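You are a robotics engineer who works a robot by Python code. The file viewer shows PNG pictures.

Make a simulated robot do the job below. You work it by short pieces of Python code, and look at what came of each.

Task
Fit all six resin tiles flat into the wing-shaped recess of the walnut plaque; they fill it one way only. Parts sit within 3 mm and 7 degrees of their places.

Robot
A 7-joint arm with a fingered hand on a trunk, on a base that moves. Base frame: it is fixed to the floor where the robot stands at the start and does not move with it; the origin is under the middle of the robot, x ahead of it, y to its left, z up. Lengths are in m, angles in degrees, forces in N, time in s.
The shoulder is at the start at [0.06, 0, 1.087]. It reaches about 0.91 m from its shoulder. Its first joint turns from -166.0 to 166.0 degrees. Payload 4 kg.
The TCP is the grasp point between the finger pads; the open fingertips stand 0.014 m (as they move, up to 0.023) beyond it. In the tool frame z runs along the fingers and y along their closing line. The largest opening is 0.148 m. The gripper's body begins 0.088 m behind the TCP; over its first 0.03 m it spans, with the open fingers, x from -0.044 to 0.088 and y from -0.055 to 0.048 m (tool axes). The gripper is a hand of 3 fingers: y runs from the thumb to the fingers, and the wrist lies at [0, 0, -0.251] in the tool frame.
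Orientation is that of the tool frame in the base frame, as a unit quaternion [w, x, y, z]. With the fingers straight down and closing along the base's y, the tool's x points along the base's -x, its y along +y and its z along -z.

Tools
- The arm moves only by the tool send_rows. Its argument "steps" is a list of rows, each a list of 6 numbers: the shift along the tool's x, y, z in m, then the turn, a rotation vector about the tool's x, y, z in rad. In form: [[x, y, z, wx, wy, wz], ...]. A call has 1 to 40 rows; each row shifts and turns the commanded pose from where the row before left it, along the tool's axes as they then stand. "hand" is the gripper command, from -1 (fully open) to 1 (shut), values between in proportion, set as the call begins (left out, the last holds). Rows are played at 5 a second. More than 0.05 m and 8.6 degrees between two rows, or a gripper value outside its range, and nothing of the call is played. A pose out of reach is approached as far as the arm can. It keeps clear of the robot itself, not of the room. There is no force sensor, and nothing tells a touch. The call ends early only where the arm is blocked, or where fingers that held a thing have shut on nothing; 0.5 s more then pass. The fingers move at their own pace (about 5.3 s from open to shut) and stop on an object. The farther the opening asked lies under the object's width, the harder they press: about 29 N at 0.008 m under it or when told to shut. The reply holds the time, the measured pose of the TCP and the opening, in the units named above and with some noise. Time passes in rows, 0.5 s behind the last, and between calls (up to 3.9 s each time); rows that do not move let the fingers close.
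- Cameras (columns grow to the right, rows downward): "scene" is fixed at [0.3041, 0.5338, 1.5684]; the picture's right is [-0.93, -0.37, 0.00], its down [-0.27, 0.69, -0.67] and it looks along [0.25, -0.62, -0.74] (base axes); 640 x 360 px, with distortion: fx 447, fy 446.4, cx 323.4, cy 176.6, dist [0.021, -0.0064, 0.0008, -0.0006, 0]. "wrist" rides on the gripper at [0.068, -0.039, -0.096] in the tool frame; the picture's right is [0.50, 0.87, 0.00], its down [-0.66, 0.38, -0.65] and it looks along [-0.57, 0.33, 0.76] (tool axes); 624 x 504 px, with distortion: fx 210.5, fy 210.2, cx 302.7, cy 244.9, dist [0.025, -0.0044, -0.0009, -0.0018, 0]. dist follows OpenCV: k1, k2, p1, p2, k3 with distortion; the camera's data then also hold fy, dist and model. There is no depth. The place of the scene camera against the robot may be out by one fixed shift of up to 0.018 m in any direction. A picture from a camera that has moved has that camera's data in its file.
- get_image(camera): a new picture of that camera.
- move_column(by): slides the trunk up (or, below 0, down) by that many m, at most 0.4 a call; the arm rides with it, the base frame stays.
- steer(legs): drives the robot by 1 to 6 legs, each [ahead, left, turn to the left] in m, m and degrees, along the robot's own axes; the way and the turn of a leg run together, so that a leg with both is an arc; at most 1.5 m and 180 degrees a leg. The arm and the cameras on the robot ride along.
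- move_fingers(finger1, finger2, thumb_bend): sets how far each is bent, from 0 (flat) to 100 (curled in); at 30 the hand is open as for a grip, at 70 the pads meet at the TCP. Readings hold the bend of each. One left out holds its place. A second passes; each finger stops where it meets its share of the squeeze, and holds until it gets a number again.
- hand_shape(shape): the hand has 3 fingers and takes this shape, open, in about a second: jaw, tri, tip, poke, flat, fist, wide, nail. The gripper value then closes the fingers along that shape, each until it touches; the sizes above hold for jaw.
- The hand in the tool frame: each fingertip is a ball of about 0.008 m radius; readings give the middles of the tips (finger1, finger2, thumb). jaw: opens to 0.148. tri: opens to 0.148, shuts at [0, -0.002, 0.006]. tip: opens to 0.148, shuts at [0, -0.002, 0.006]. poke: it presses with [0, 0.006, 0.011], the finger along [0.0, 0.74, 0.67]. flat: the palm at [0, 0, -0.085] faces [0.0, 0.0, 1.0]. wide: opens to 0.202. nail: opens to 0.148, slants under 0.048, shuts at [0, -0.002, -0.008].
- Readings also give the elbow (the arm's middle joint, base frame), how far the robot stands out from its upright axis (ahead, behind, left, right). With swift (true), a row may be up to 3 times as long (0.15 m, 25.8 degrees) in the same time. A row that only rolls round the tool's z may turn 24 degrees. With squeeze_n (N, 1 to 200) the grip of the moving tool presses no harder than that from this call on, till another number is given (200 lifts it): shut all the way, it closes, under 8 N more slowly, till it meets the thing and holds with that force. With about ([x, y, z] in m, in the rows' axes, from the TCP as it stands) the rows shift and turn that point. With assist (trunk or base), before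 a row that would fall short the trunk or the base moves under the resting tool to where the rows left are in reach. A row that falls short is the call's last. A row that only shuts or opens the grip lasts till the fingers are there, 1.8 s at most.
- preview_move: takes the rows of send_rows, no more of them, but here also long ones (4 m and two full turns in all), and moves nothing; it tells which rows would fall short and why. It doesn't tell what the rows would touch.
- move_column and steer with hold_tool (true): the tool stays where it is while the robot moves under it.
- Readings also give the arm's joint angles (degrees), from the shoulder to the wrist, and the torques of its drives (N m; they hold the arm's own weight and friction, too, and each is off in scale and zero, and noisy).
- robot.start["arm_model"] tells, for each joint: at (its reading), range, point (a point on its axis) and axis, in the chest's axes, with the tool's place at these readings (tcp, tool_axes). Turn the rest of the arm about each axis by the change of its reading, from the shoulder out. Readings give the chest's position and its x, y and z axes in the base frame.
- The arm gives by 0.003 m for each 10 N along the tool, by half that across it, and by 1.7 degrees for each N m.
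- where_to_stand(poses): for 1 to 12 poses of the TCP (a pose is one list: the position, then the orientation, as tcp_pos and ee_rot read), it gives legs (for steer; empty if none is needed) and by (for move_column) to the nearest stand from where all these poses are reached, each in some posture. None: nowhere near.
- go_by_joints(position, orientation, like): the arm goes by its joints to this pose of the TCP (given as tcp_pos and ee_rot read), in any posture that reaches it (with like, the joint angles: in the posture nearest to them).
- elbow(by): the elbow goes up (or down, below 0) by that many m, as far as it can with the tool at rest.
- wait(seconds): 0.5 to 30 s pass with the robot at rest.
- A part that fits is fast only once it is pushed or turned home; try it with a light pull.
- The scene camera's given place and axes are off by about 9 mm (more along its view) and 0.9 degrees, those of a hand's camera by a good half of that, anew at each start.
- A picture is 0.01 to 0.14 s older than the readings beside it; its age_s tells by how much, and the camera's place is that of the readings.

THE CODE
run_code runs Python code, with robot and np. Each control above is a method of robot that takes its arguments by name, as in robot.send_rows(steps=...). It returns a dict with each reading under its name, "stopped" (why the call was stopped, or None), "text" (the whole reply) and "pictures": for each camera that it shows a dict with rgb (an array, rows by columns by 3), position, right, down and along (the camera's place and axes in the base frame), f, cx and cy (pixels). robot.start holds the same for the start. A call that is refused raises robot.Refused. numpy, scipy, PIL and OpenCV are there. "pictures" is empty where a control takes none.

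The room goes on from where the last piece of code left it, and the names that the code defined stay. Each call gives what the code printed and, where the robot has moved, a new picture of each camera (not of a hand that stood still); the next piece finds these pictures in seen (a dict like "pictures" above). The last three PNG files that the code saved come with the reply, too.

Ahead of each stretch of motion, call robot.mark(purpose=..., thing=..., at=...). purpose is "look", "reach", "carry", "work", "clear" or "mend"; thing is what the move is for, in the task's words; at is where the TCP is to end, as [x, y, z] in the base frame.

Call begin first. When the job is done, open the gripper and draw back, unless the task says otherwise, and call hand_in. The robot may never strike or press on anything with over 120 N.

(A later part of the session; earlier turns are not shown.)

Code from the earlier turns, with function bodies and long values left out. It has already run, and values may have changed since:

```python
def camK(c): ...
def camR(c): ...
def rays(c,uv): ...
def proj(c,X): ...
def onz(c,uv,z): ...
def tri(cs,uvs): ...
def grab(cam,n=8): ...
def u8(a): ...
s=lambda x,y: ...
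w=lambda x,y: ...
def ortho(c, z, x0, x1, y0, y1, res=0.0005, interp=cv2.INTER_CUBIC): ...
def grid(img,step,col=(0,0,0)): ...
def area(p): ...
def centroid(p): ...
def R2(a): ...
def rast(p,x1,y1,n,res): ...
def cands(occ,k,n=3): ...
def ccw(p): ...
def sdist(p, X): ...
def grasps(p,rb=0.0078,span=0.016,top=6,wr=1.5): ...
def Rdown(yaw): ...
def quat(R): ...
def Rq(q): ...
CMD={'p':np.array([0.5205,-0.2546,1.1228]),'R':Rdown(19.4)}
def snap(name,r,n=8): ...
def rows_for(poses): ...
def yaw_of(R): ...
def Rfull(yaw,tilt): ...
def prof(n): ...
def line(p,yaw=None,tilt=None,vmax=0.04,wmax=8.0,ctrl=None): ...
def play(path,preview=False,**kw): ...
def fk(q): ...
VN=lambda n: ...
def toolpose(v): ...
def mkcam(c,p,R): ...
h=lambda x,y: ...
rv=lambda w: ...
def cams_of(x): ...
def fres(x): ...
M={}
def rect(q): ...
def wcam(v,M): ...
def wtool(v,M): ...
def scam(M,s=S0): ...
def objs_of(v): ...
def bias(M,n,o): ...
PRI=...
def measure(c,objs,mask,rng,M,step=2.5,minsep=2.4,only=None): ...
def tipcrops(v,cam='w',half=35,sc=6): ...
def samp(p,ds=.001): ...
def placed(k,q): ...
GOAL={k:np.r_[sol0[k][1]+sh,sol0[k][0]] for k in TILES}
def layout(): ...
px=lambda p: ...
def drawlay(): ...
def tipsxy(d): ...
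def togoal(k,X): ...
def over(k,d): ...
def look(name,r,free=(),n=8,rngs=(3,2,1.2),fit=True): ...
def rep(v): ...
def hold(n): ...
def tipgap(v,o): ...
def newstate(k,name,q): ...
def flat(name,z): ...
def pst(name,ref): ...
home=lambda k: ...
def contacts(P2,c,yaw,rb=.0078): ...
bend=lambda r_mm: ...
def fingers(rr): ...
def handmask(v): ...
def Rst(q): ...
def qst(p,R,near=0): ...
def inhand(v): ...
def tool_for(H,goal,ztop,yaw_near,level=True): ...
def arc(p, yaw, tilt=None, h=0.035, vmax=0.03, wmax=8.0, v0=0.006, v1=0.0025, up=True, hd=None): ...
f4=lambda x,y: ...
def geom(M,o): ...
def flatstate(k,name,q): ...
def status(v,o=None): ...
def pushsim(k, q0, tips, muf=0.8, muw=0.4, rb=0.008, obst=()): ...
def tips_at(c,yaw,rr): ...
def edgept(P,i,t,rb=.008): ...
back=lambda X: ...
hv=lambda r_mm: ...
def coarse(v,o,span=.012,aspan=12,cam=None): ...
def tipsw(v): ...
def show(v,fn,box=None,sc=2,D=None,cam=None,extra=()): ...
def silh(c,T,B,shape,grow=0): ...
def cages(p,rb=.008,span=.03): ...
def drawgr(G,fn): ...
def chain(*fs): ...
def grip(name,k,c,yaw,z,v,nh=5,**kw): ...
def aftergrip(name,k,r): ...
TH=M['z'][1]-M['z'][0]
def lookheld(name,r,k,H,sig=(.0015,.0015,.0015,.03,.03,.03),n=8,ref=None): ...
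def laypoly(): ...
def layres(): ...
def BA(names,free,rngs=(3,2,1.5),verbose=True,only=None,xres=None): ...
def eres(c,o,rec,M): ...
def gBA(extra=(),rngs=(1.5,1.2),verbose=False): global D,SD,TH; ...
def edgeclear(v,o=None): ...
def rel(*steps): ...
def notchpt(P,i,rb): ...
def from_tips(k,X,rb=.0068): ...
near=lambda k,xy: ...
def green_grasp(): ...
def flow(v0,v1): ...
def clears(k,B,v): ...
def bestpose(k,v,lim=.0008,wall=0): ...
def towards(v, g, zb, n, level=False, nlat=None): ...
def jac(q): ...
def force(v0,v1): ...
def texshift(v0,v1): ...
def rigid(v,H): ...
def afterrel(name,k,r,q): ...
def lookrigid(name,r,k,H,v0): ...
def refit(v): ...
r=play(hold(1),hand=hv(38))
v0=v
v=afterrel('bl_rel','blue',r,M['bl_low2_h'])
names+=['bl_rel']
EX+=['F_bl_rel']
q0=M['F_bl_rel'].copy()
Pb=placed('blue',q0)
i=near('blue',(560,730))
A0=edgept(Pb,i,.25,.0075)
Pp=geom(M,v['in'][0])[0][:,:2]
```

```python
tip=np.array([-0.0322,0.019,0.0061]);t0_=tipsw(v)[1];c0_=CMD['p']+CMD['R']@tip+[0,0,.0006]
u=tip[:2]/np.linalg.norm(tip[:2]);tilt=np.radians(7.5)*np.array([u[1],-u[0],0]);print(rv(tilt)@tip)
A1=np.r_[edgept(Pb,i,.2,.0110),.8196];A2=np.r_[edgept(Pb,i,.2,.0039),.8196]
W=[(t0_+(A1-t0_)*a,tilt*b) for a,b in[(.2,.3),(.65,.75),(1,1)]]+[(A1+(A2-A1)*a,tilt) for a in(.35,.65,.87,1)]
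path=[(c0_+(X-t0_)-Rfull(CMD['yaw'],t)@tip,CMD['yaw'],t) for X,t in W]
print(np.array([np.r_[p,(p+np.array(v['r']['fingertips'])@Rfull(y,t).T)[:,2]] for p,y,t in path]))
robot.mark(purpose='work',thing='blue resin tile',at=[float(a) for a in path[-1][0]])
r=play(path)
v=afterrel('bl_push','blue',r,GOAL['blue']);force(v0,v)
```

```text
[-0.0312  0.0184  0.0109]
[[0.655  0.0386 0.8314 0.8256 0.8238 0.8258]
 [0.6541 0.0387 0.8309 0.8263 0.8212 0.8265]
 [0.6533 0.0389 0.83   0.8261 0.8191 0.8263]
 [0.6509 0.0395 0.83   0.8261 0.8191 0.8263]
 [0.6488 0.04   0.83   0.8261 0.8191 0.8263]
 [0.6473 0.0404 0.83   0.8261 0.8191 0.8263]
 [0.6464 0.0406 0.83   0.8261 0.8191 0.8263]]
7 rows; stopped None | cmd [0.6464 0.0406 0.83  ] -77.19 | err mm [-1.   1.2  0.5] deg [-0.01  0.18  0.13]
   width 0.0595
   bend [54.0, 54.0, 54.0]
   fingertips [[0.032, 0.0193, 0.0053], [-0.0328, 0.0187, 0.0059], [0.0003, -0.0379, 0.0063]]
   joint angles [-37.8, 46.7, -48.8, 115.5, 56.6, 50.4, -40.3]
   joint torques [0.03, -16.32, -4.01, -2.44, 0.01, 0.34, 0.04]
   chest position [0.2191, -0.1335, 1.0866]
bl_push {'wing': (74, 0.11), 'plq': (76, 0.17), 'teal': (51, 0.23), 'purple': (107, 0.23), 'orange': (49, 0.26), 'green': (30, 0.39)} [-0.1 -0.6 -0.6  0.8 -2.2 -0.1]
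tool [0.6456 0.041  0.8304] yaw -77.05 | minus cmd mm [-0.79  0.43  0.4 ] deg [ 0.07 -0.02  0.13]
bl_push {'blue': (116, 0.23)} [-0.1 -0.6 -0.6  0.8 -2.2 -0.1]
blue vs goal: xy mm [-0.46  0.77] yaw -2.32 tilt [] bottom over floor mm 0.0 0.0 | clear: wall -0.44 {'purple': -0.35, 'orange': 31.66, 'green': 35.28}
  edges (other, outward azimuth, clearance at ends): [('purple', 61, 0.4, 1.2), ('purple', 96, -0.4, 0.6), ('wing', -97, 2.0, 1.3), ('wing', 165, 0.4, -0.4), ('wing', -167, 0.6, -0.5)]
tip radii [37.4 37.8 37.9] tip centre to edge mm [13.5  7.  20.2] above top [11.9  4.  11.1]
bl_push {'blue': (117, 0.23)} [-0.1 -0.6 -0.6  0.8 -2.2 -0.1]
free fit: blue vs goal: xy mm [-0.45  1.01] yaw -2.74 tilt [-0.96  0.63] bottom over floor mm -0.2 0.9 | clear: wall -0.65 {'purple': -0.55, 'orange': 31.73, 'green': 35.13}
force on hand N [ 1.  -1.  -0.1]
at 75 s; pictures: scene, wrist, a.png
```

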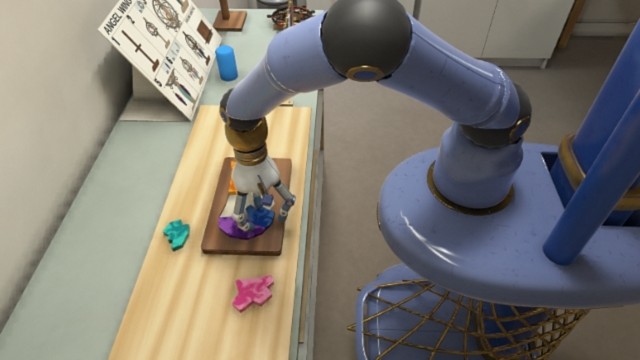

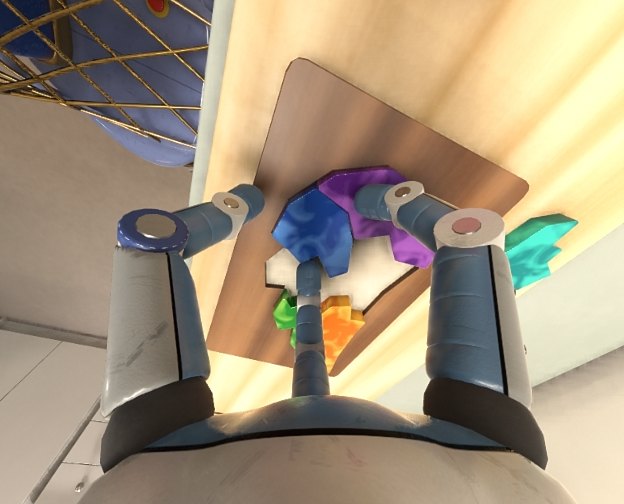

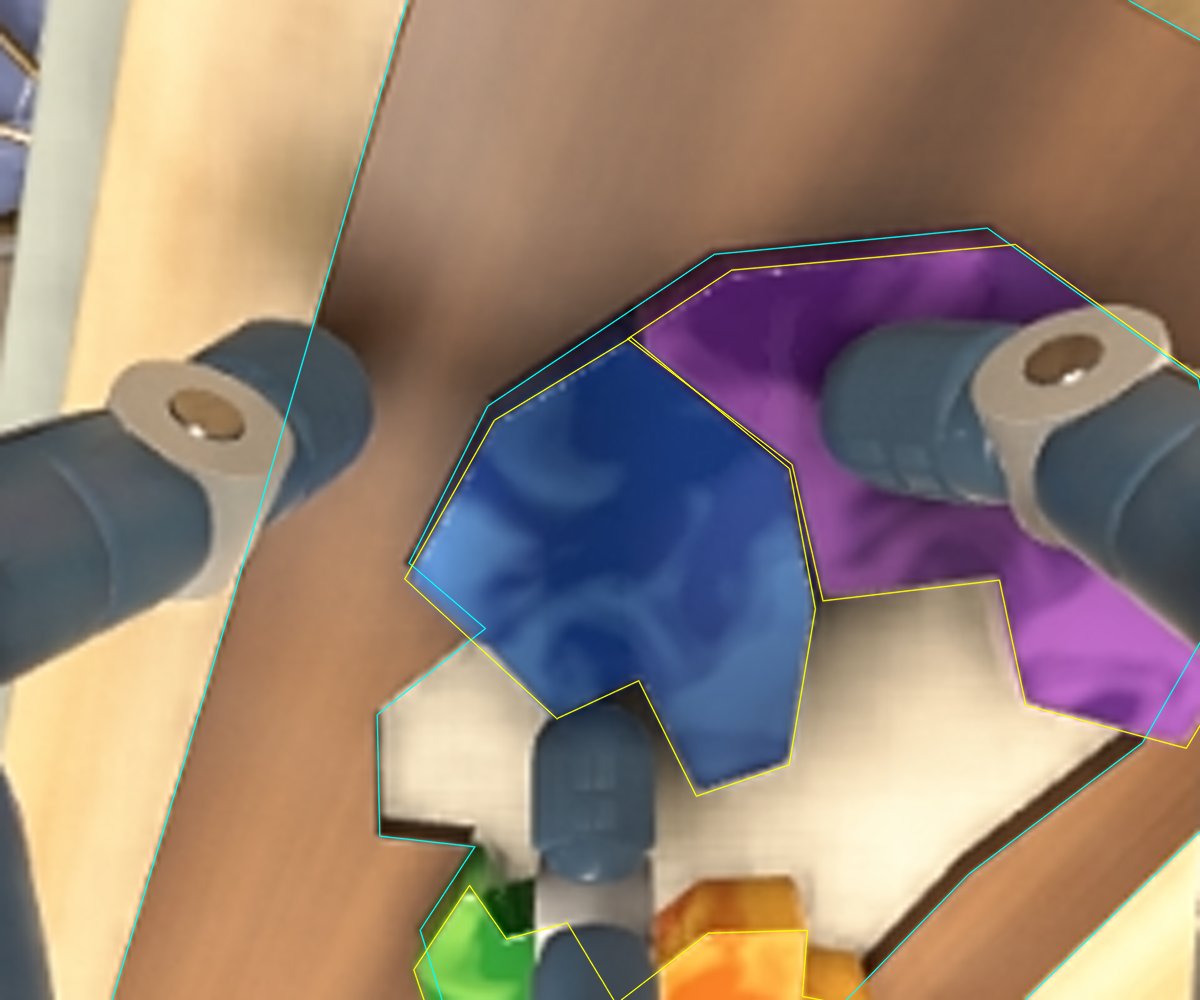

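```python
bestpose('teal',v);bestpose('pink',v)
q0=M['F_bl_push'].copy();Pb=placed('blue',q0);t0_=tipsw(v)[1];print(t0_)
def shrink(P,d): return np.array([notchpt(P,i,-d) for i in range(len(P))])
save=M['blue'].copy()
for t in(.45,.6):
    A0=edgept(Pb,2,t,.0085);e=Pb[3]-Pb[2];u=-np.array([e[1],-e[0]])/np.linalg.norm(e);print(A0,u)
    for L in(.001,.002,.003):
        M['blue'][:]=shrink(save,.0004)
        q,w_=pushsim('blue',q0,np.linspace(A0-.001*u,A0+L*u,60)[:,None],.8,rb=.0089,obst=[shrink(Pp,.0003)]);M['blue'][:]=save
        print(t,L,((q-GOAL['blue'])*[1e3,1e3,57.3]).round(2),w_[-1]);M['F_bl_push'][:]=q;bestpose('teal',v);bestpose('pink',v);M['F_bl_push'][:]=q0
```

```text
best [ 0.0394 -0.3416 -0.4096] min clear wall 0.04368691703606495 tiles -0.022849671383636104
best [-0.3312  0.0974 -0.0387] min clear wall 0.5270798450785572 tiles 0.4664917765696972
[0.6704 0.0141 0.8196]
[0.6737 0.0153] [0.4    0.9165]
0.45 0.001 [-0.27  1.29 -1.39] 4.708623377756675e-05
best [ 0.2773  0.2719 -0.508 ] min clear wall 0.4662825331127584 tiles 0.5086912102129495
best [-0.3198  0.2294 -0.3661] min clear wall 0.3234877093417482 tiles 0.26649782888161727
0.45 0.002 [-0.13  1.84 -0.4 ] 5.825670683814142e-05
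best [ 0.3199  0.4981 -0.4592] min clear wall 0.4982494540944665 tiles 0.5588699147558147
best [-0.2074  0.463  -0.5201] min clear wall 0.04233995560918343 tiles 0.008039939671360683
0.45 0.003 [0.11 2.09 0.64] 0.0002965209676930314
best [ 0.3208  0.4971 -0.4634] min clear wall 0.49848755528969413 tiles 0.5583180989180933
best [ 0.1656  0.8154 -0.2203] min clear wall -0.3553854387077001 tiles -0.4702918761810755
[0.677  0.0138] [0.4    0.9165]
0.6 0.001 [-0.3   1.23 -1.38] 4.14952903437342e-05
best [ 0.2693  0.2452 -0.5098] min clear wall 0.4602792028524359 tiles 0.4847224253599356
best [-0.3208  0.2182 -0.3313] min clear wall 0.3433408903926539 tiles 0.2861085466621703
0.6 0.002 [-0.18  1.73 -0.38] 5.0604112858433636e-05
best [ 0.3199  0.4978 -0.459 ] min clear wall 0.4982329463540277 tiles 0.5589607081181631
best [-0.2319  0.4293 -0.4872] min clear wall 0.09359560898694605 tiles 0.06215860973819912
0.6 0.003 [0.01 2.05 0.64] 0.00018471806181477764
best [ 0.3204  0.4977 -0.4613] min clear wall 0.49836692091764906 tiles 0.5585832071346509
best [ 0.1279  0.7892 -0.2083] min clear wall -0.30520406610858347 tiles -0.4188448873521636
at 75 s; pictures: none, as the robot has not moved
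```

```python
A=edgept(Pb,2,.45,.0067);dl=(A-t0_[:2])*1e3;print(dl)
robot.mark(purpose='work',thing='blue resin tile',at=[float(a) for a in CMD['p']+[dl[0]/1e3,dl[1]/1e3,0]])
r=play(rel(*[(dl[0]*a,dl[1]*a,0) for a in(.3,.35,.23,.12)]))
v=afterrel('bl_push2','blue',r,q0);force(v0,v);bestpose('teal',v);bestpose('pink',v)
```

```text
[3.9692 2.8802]
4 rows; stopped None | cmd [0.6504 0.0435 0.83  ] -77.19 | err mm [-0.9  0.9  0.8] deg [-0.01  0.18  0.22]
   width 0.0595
   bend [54.0, 54.0, 54.0]
   fingertips [[0.032, 0.0193, 0.0053], [-0.0328, 0.0187, 0.0059], [0.0003, -0.0379, 0.0063]]
   joint angles [-37.7, 47.2, -48.7, 114.3, 56.3, 51.0, -39.5]
   joint torques [-0.26, -17.74, -4.36, -2.37, 0.11, 0.1, -0.02]
   chest position [0.2191, -0.1334, 1.0866]
bl_push2 {'wing': (75, 0.11), 'plq': (76, 0.13), 'teal': (37, 0.22), 'purple': (98, 0.21), 'orange': (40, 0.27), 'green': (38, 0.26)} [ 0.2 -0.4 -0.8  1.  -1.8 -1.4]
tool [0.65   0.0443 0.8305] yaw -77.05 | minus cmd mm [-0.36  0.81  0.49] deg [0.06 0.06 0.14]
bl_push2 {'blue': (86, 0.24)} [ 0.2 -0.4 -0.8  1.  -1.8 -1.4]
blue vs goal: xy mm [0.06 1.37] yaw -1.3 tilt [] bottom over floor mm 0.0 0.0 | clear: wall 0.05 {'purple': -0.51, 'orange': 31.84, 'green': 36.31}
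  edges (other, outward azimuth, clearance at ends): [('purple', 61, -0.2, 0.2), ('purple', 96, -0.5, -0.0), ('wing', -96, 2.2, 1.8), ('wing', 166, 0.4, 0.0), ('wing', -166, 1.0, 0.4)]
tip radii [37.4 37.8 37.9] tip centre to edge mm [16.4  7.4 15.7] above top [12.   4.1 11.3]
bl_push2 {'blue': (86, 0.16)} [ 0.2 -0.4 -0.8  1.  -1.8 -1.4]
free fit: blue vs goal: xy mm [-0.17  1.71] yaw -1.71 tilt [-0.27  0.78] bottom over floor mm 0.3 1.3 | clear: wall -0.43 {'purple': -0.96, 'orange': 32.27, 'green': 36.44}
force on hand N [ 0.4 -0.8 -1. ]
best [ 0.3049  0.3956 -0.482 ] min clear wall 0.487942387133101 tiles 0.5817230654638762
best [-0.2854  0.2656 -0.5571] min clear wall 0.2050302167007717 tiles 0.14760766770654615
at 76 s; pictures: scene, wrist, a.png
```

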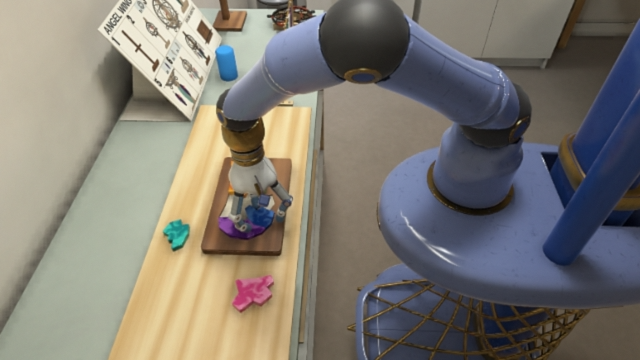

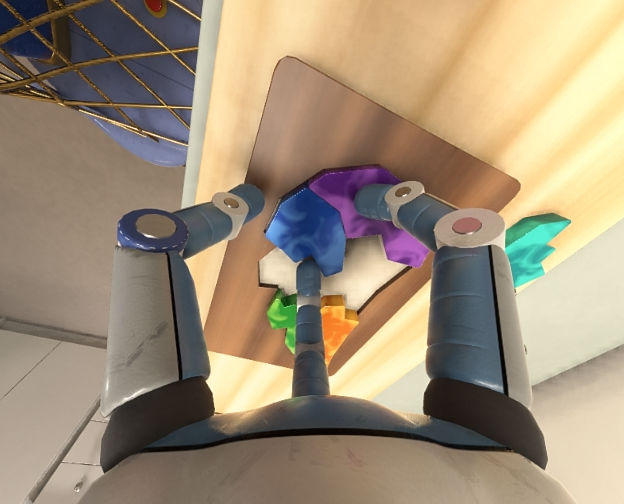

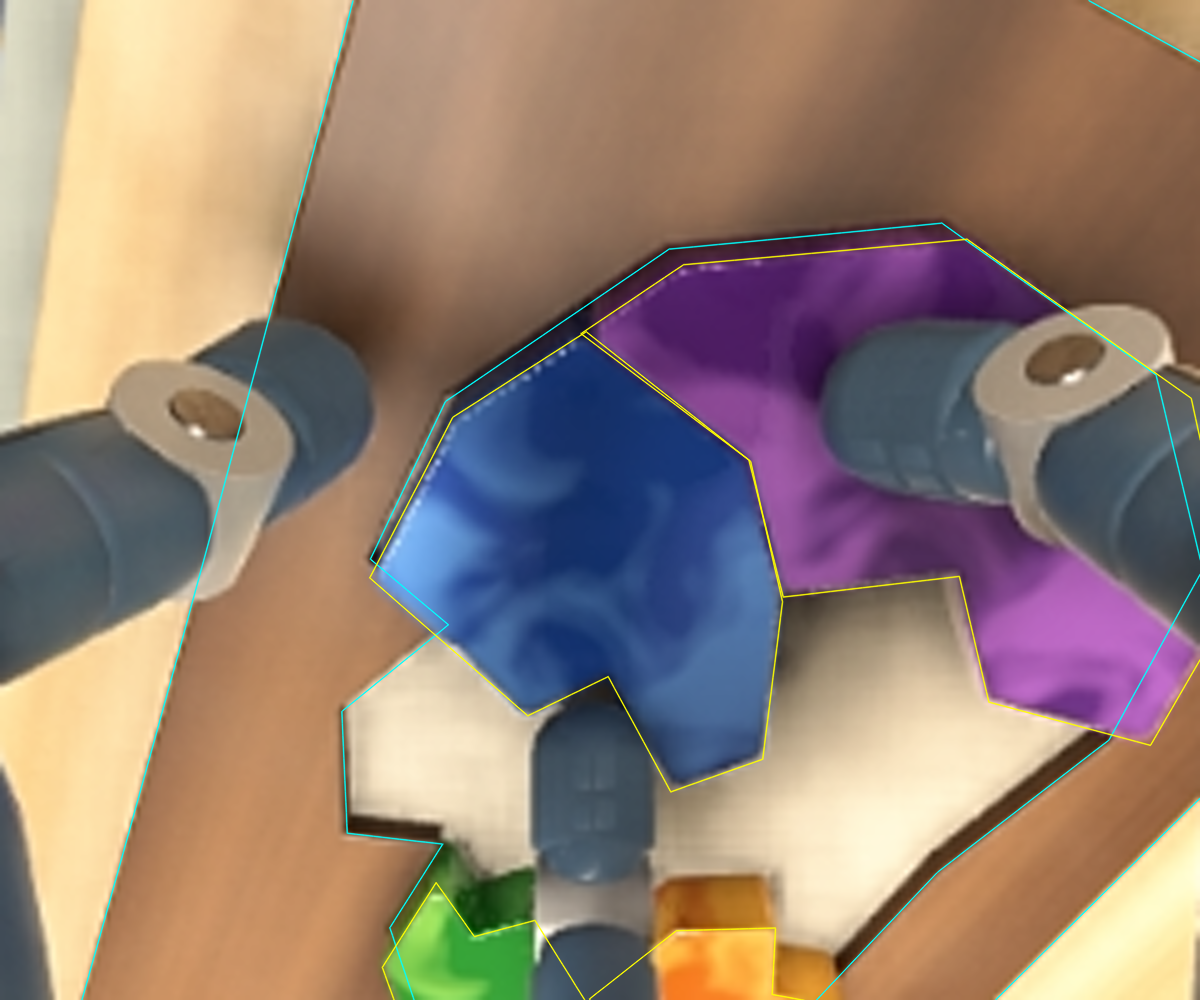

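```python
names+=['bl_push2'];EX+=['F_bl_push2']
ds=cages(M['teal'],rb=.0065);drawgr({'teal':ds},'b.png');d=ds[0];assert abs(d['a']-40)<9
gp=np.r_[d['c'],0.8078];gy=d['a']-150
path=chain(lambda:rel((0,-1,2)),lambda:arc(gp,gy,np.zeros(3),h=0.02,vmax=.035,v0=.007,v1=.0012))
print(np.array([np.r_[p,y] for p,y,t in path]));print(play(path,preview=True))
print(sdist(rect(M['plq']),tips_at(gp,gy,.042))[0])
```

```text
teal
   0 depth 3.94 40 [0.798  0.1279] [29.1 27.2 29. ] [ 44  28 -54] [0.4  0.31 0.29] [[('green', 1)], [('pink', -6)], [('blue', -6)]] 
   1 depth 2.48 62 [0.8055 0.1199] [30.5 30.4 30.5] [-36  13  13] [0.51 0.34 0.16] [[('green', 1)], [('pink', -1), ('blue', 1)], [('blue', 3)]] 
   2 depth 0.55 98 [0.808  0.1249] [32.5 32.3 32.3] [16 -9 19] [0.46 0.37 0.16] [[('green', -6)], [('blue', -6)], []] 
   3 depth 0.21 118 [0.8015 0.1379] [37.3 37.2 37.2] [ 26 -29   0] [0.17 0.48 0.35] [[('orange', -5), ('green', 6)], [('blue', -6)], []] 
[[   0.6504    0.0425    0.832   -77.1896]
 [   0.6504    0.0425    0.8411  -77.1896]
 [   0.6565    0.046     0.8507  -78.556 ]
 [   0.6724    0.0552    0.852   -82.0936]
 [   0.6924    0.0668    0.852   -86.5248]
 [   0.7155    0.0802    0.852   -91.67  ]
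 [   0.7371    0.0927    0.852   -96.4745]
 [   0.7561    0.1037    0.8507 -100.6951]
 [   0.7725    0.1131    0.8472 -104.3399]
 [   0.7858    0.1208    0.8417 -107.2987]
 [   0.7953    0.1263    0.8337 -109.4075]
 [   0.798     0.1279    0.8236 -110.    ]
 [   0.798     0.1279    0.8156 -110.    ]
 [   0.798     0.1279    0.8103 -110.    ]
 [   0.798     0.1279    0.8078 -110.    ]]
every row is in reach
fingertips at the last pose, as now bent (base frame): [[0.826, 0.152, 0.804], [0.804, 0.091, 0.803], [0.762, 0.141, 0.803]]
[0.0938 0.0473 0.022 ]
at 76 s; pictures: scene, wrist, b.png
```

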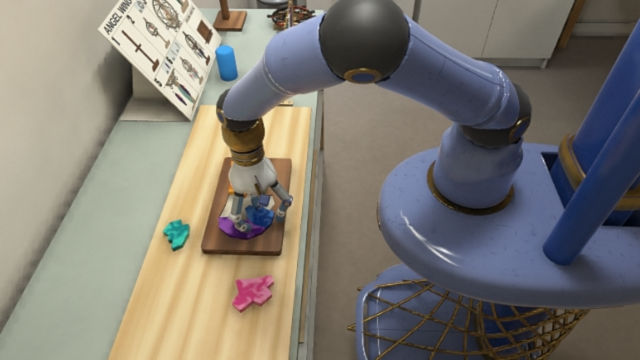

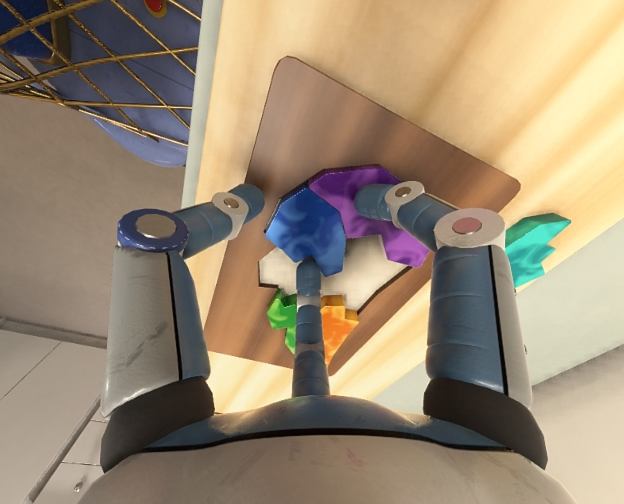

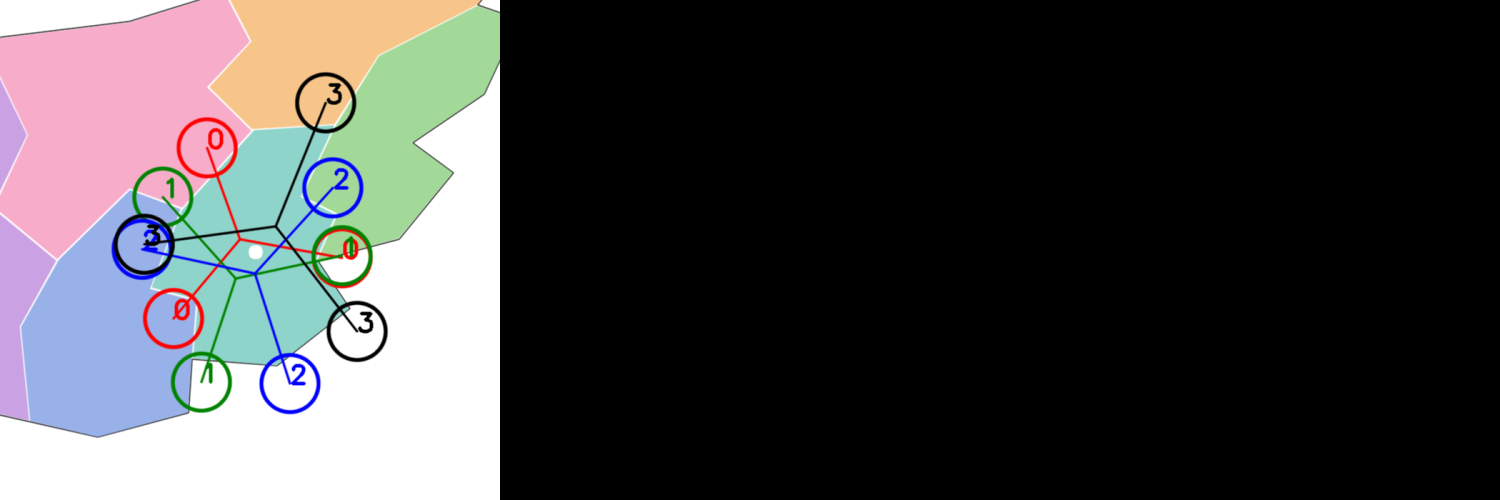

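```python
robot.mark(purpose='reach',thing='teal resin tile',at=[float(a) for a in gp])
r=play(path,hand=hv(40))
v=look('te_down',r);names.append('te_down');gBA(EX);rep(v);tipgap(v,('teal','on'))
p,R=wtool(v,M);print(contacts(M['teal'],p[:2],yaw_of(R),.0065));d=cages(M['teal'],rb=.0065)[0];print(d)
show(v,'a.png',None,2)
```

```text
15 rows; stopped None | cmd [0.798  0.1279 0.8078] -110.0 | err mm [-1.4  0.1 -0.9] deg [-0.23  0.12 -0.04]
   width 0.0635
   bend [53.0, 53.0, 53.0]
   fingertips [[0.0347, 0.0194, 0.0055], [-0.0347, 0.0201, 0.0067], [0.0, -0.0396, 0.006]]
   joint angles [-33.3, 70.5, -53.7, 72.1, 57.1, 64.8, 14.8]
   joint torques [-0.19, -24.19, -5.93, -2.36, 0.09, -0.04, -0.04]
   chest position [0.2192, -0.1337, 1.0867]
te_down {'wing': (16, 0.33), 'plq': (53, 0.15), 'teal': (119, 0.28), 'purple': (40, 0.17), 'orange': (53, 0.12), 'green': (11, 0.31), 'blue': (31, 0.19)} [ 0.1  0.1  0.6  0.7 -0.6 -0.3]
tool [0.7972 0.1283 0.8078] yaw -110.11 | minus cmd mm [-0.79  0.39  0.04] deg [-0.1   0.13 -0.11]
z [787.81 800.67 807.42 802.79]; he [-1.46 -1.14  0.24  1.88  1.9   5.81]; plq [700.46   1.89 342.95  79.82 129.97]; gap [0.35 0.68]; bev [0.71 0.09 0.4  0.18]; pbev [ 0.62  0.48  0.55  0.    0.81  0.44  0.38 -0.  ]; bias [ 0.1   0.08 -0.15  0.08 -0.02 -0.16]; layres 0.79
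tool [0.7971 0.1283 0.8078] yaw -110.11 | minus cmd mm [-0.85  0.37  0.  ] deg [-0.11  0.14 -0.11]
tip radii [39.8 40.1 39.6] tip centre to edge mm [14.9 13.3 18.2] above top [1.5 0.5 1.2]
[(29.2, -14), (29.3, 25), (26.3, 28)]
{'a': 40, 'c': array([0.7979, 0.1279]), 'r': array([0.029 , 0.0271, 0.029 ]), 'depth': np.float64(0.0039375534449372085), 'dev': array([ 44,  28, -55]), 'w': array([0.398 , 0.3091, 0.2929])}
at 79 s; pictures: scene, wrist, a.png
```

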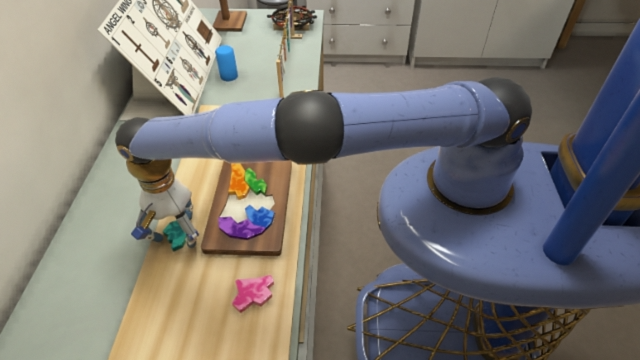

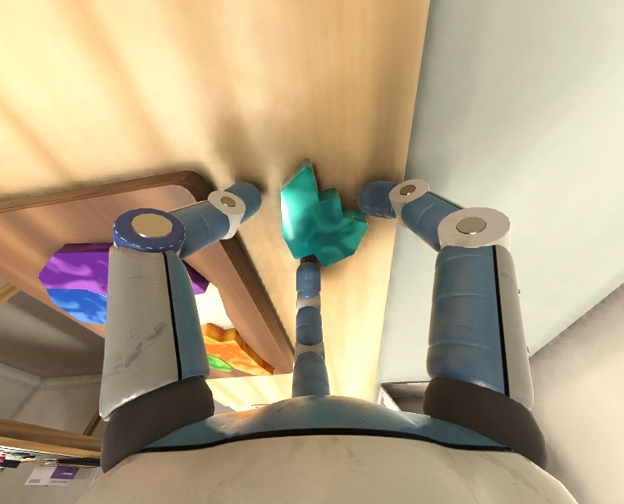

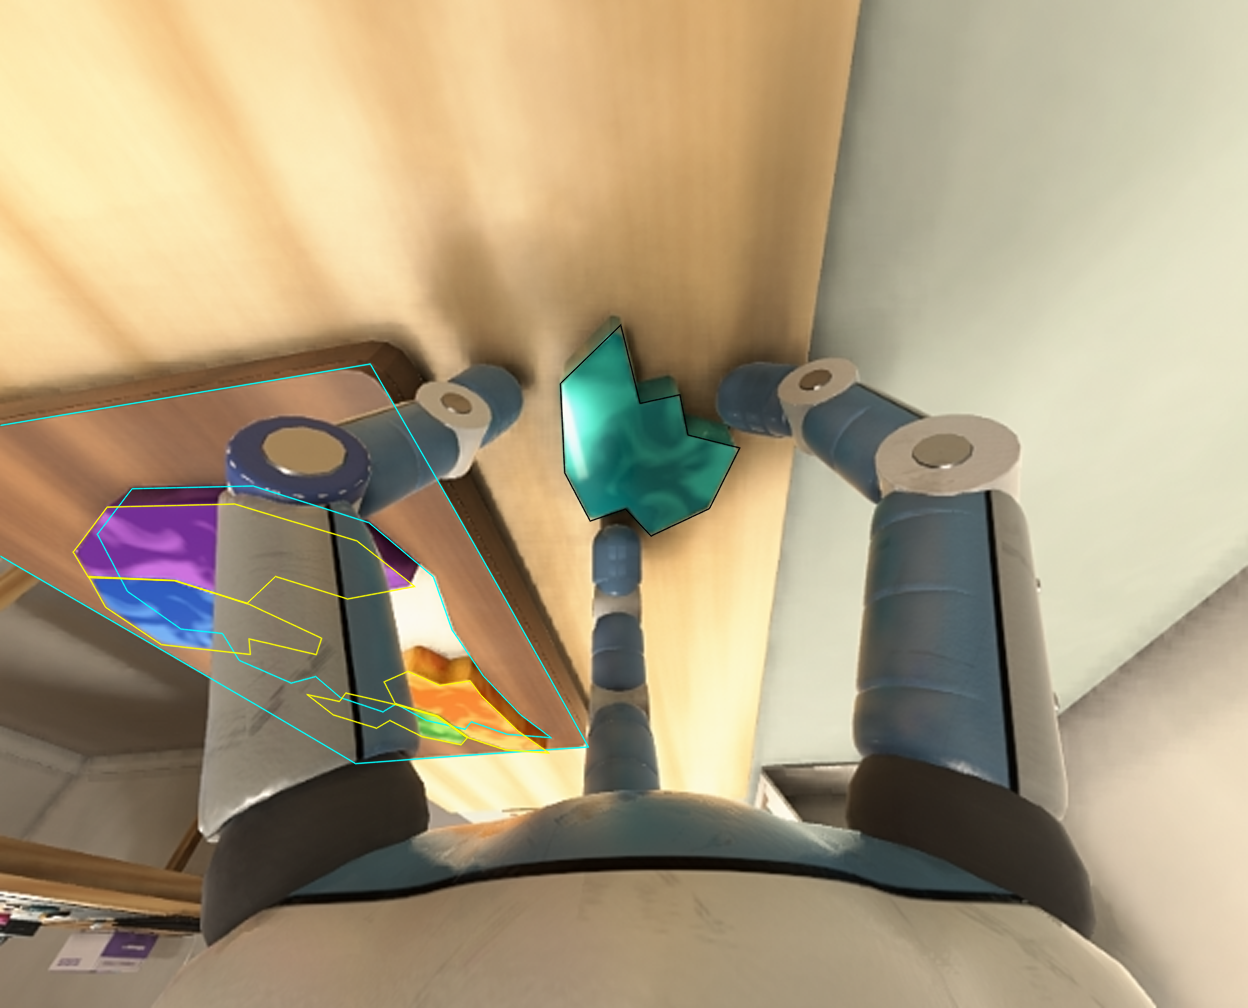

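```python
r=play(hold(1),hand=1,squeeze_n=8)
v=aftergrip('te_grip','teal',r)
```

```text
1 rows; stopped None | cmd [0.798  0.1279 0.8078] -110.0 | err mm [-1.6  0.2 -0.9] deg [-0.23  0.12 -0.04]
   width 0.0391
   bend [58.0, 61.0, 60.0]
   fingertips [[0.0261, 0.0148, 0.0057], [-0.0222, 0.0117, 0.0054], [-0.0004, -0.0249, 0.0047]]
   joint angles [-33.4, 70.5, -53.7, 72.2, 57.1, 64.7, 14.7]
   joint torques [-0.07, -23.87, -5.96, -2.54, 0.03, 0.05, 0.01]
   chest position [0.2192, -0.1337, 1.0867]
te_grip {'wing': (2, 0.24), 'plq': (51, 0.15), 'purple': (57, 0.22), 'orange': (37, 0.09), 'green': (2, 0.33), 'blue': (45, 0.24), 'teal': (68, 0.24)} [-0.1 -0.2  0.4  0.1  0.4 -0.4]
tool [0.7966 0.1282 0.8074] yaw -110.04 | minus cmd mm [-1.32  0.3  -0.35] deg [-0.16  0.16 -0.04]
te_grip_h mm [-1.06  2.35  0.22] deg [-0.22  0.05 -3.43]
tip radii [30.  25.1 24.9] tip centre to edge mm [6.1 5.5 5.8] above top [0.8 1.1 1.9]
at 81 s; pictures: scene, wrist, a.png
```

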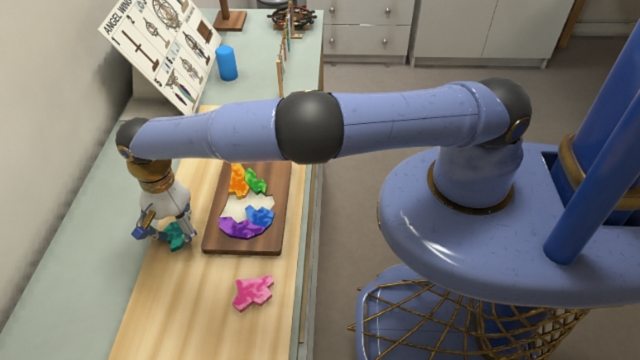

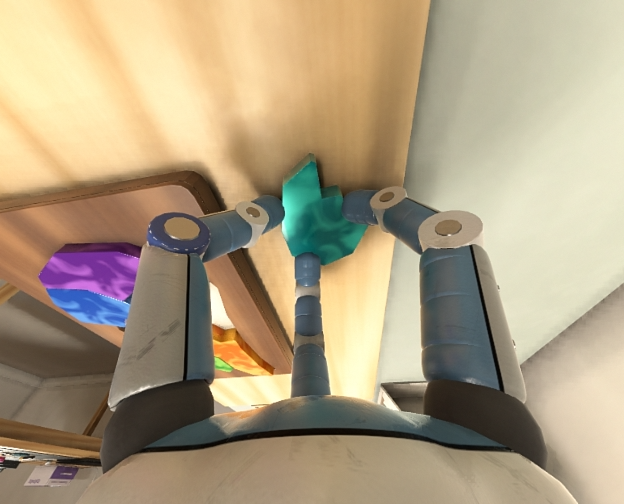

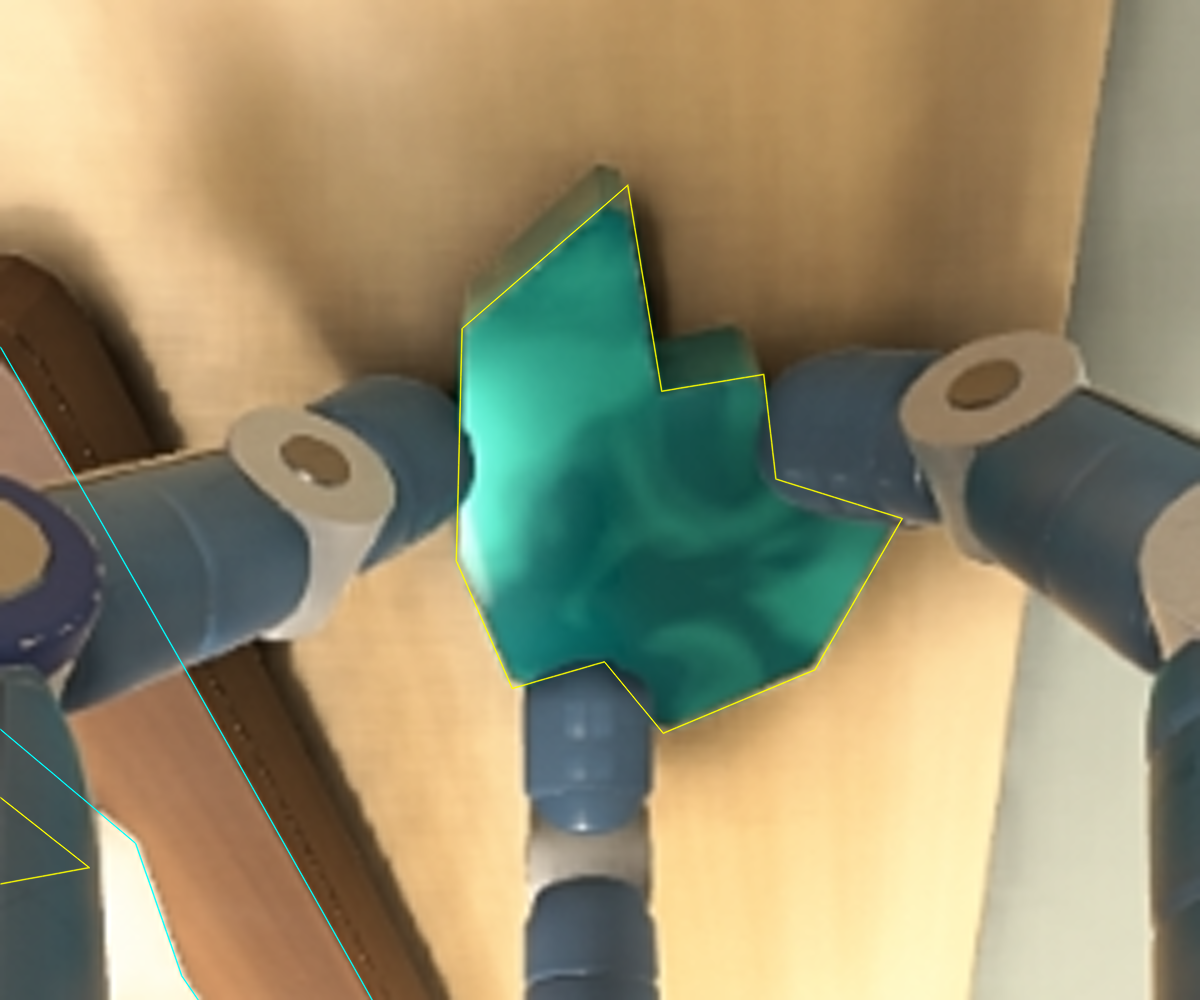

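```python
H=inhand(v);g=bestpose('teal',v,lim=.0004)
tp,ty,tt=tool_for(H,g,M['z'][3]+2*TH+0.004,-248,level=False);print(tp,ty)
path=chain(lambda:rel((0,0,3),(0,0,7)),lambda:arc(tp,ty,h=0.012,v0=.009,v1=.0012,vmax=.025,wmax=8.4))
print(np.array([np.r_[p,y] for p,y,t in path])[[0,1,2,3,4,5,6,-4,-3,-2,-1]]);txt=play(path,preview=True);print(txt);assert 'every row' in txt
robot.mark(purpose='carry',thing='teal resin tile',at=[float(tp[0]),float(tp[1]),float(tp[2]-.008)])
r=play(path)
v0=v;v=lookheld('te_hov',r,'teal',H,sig=(.0015,.0015,.0007,.02,.02,.03));texshift(v0,v);flow(v0,v)
show(v,'c.png',None,2)
```

```text
best [ 0.2473  0.316  -0.2812] min clear wall 0.4879265647501341 tiles 0.7006757228837759
[0.6808 0.0037 0.839 ] -246.97733289770372
[[   0.798     0.1279    0.8108 -110.    ]
 [   0.798     0.1279    0.8178 -110.    ]
 [   0.798     0.1279    0.8287 -110.    ]
 [   0.7973    0.1271    0.844  -110.8167]
 [   0.7904    0.1199    0.8501 -118.8234]
 [   0.7836    0.1126    0.851  -126.8198]
 [   0.7767    0.1054    0.851  -134.8279]
 [   0.6875    0.0108    0.8476 -239.1451]
 [   0.6822    0.0052    0.8457 -245.3231]
 [   0.6808    0.0037    0.8415 -246.9773]
 [   0.6808    0.0037    0.839  -246.9773]]
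every row is in reach
fingertips at the last pose, as now bent (base frame): [[0.677, -0.026, 0.834], [0.661, 0.02, 0.834], [0.704, 0.014, 0.835]]
23 rows; stopped None | cmd [0.6808 0.0037 0.839 ] -246.98 | err mm [-1.9 -0.4  0.7] deg [0.22 0.13 0.39]
   width 0.0373
   bend [58.0, 60.0, 60.0]
   fingertips [[0.0261, 0.0148, 0.0057], [-0.022, 0.0126, 0.0064], [-0.0001, -0.0245, 0.0055]]
   joint angles [-49.1, 67.0, -73.7, 114.0, 74.2, 66.9, 117.7]
   joint torques [0.37, -16.65, -7.15, -1.77, 0.09, -0.09, 0.0]
   chest position [0.2192, -0.1338, 1.0867]
te_hov {'wing': (35, 0.17), 'plq': (67, 0.21), 'pink': (37, 0.12), 'purple': (34, 0.27), 'orange': (148, 0.67), 'green': (105, 0.52), 'blue': (15, 0.5)} [-0.5 -0.6  0.3  2.1 -4.6 -3.4]
tool [0.6789 0.0033 0.84  ] yaw 113.2 | minus cmd mm [-1.87 -0.32  1.  ] deg [ 0.31 -0.18  0.18]
te_hov {'teal': (66, 0.18)} [-0.5 -0.6  0.3  2.1 -4.6 -3.4]
slip: te_hov_h mm [-0.36 -0.55 -0.04] deg [-0.34 -0.82  0.57]
  sd [0.2  0.21 0.41 0.63 0.5  0.33]
tip radii [30.  25.4 24.5] tip centre to edge mm [5.5 5.7 5.8] above top [0.7 0.4 0.9]
teal vs goal: xy mm [-1.94 -0.52] yaw 0.47 tilt [-0.05 -0.88] bottom over floor mm 17.3 18.4 | clear: wall -1.48 {'purple': 29.85, 'orange': 2.5, 'green': 0.25, 'blue': -0.5}
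texture shift px [0.63 0.05] rot deg -0.23 scale % -0.15
at 86 s; pictures: scene, wrist, a.png, b.png, c.png
```

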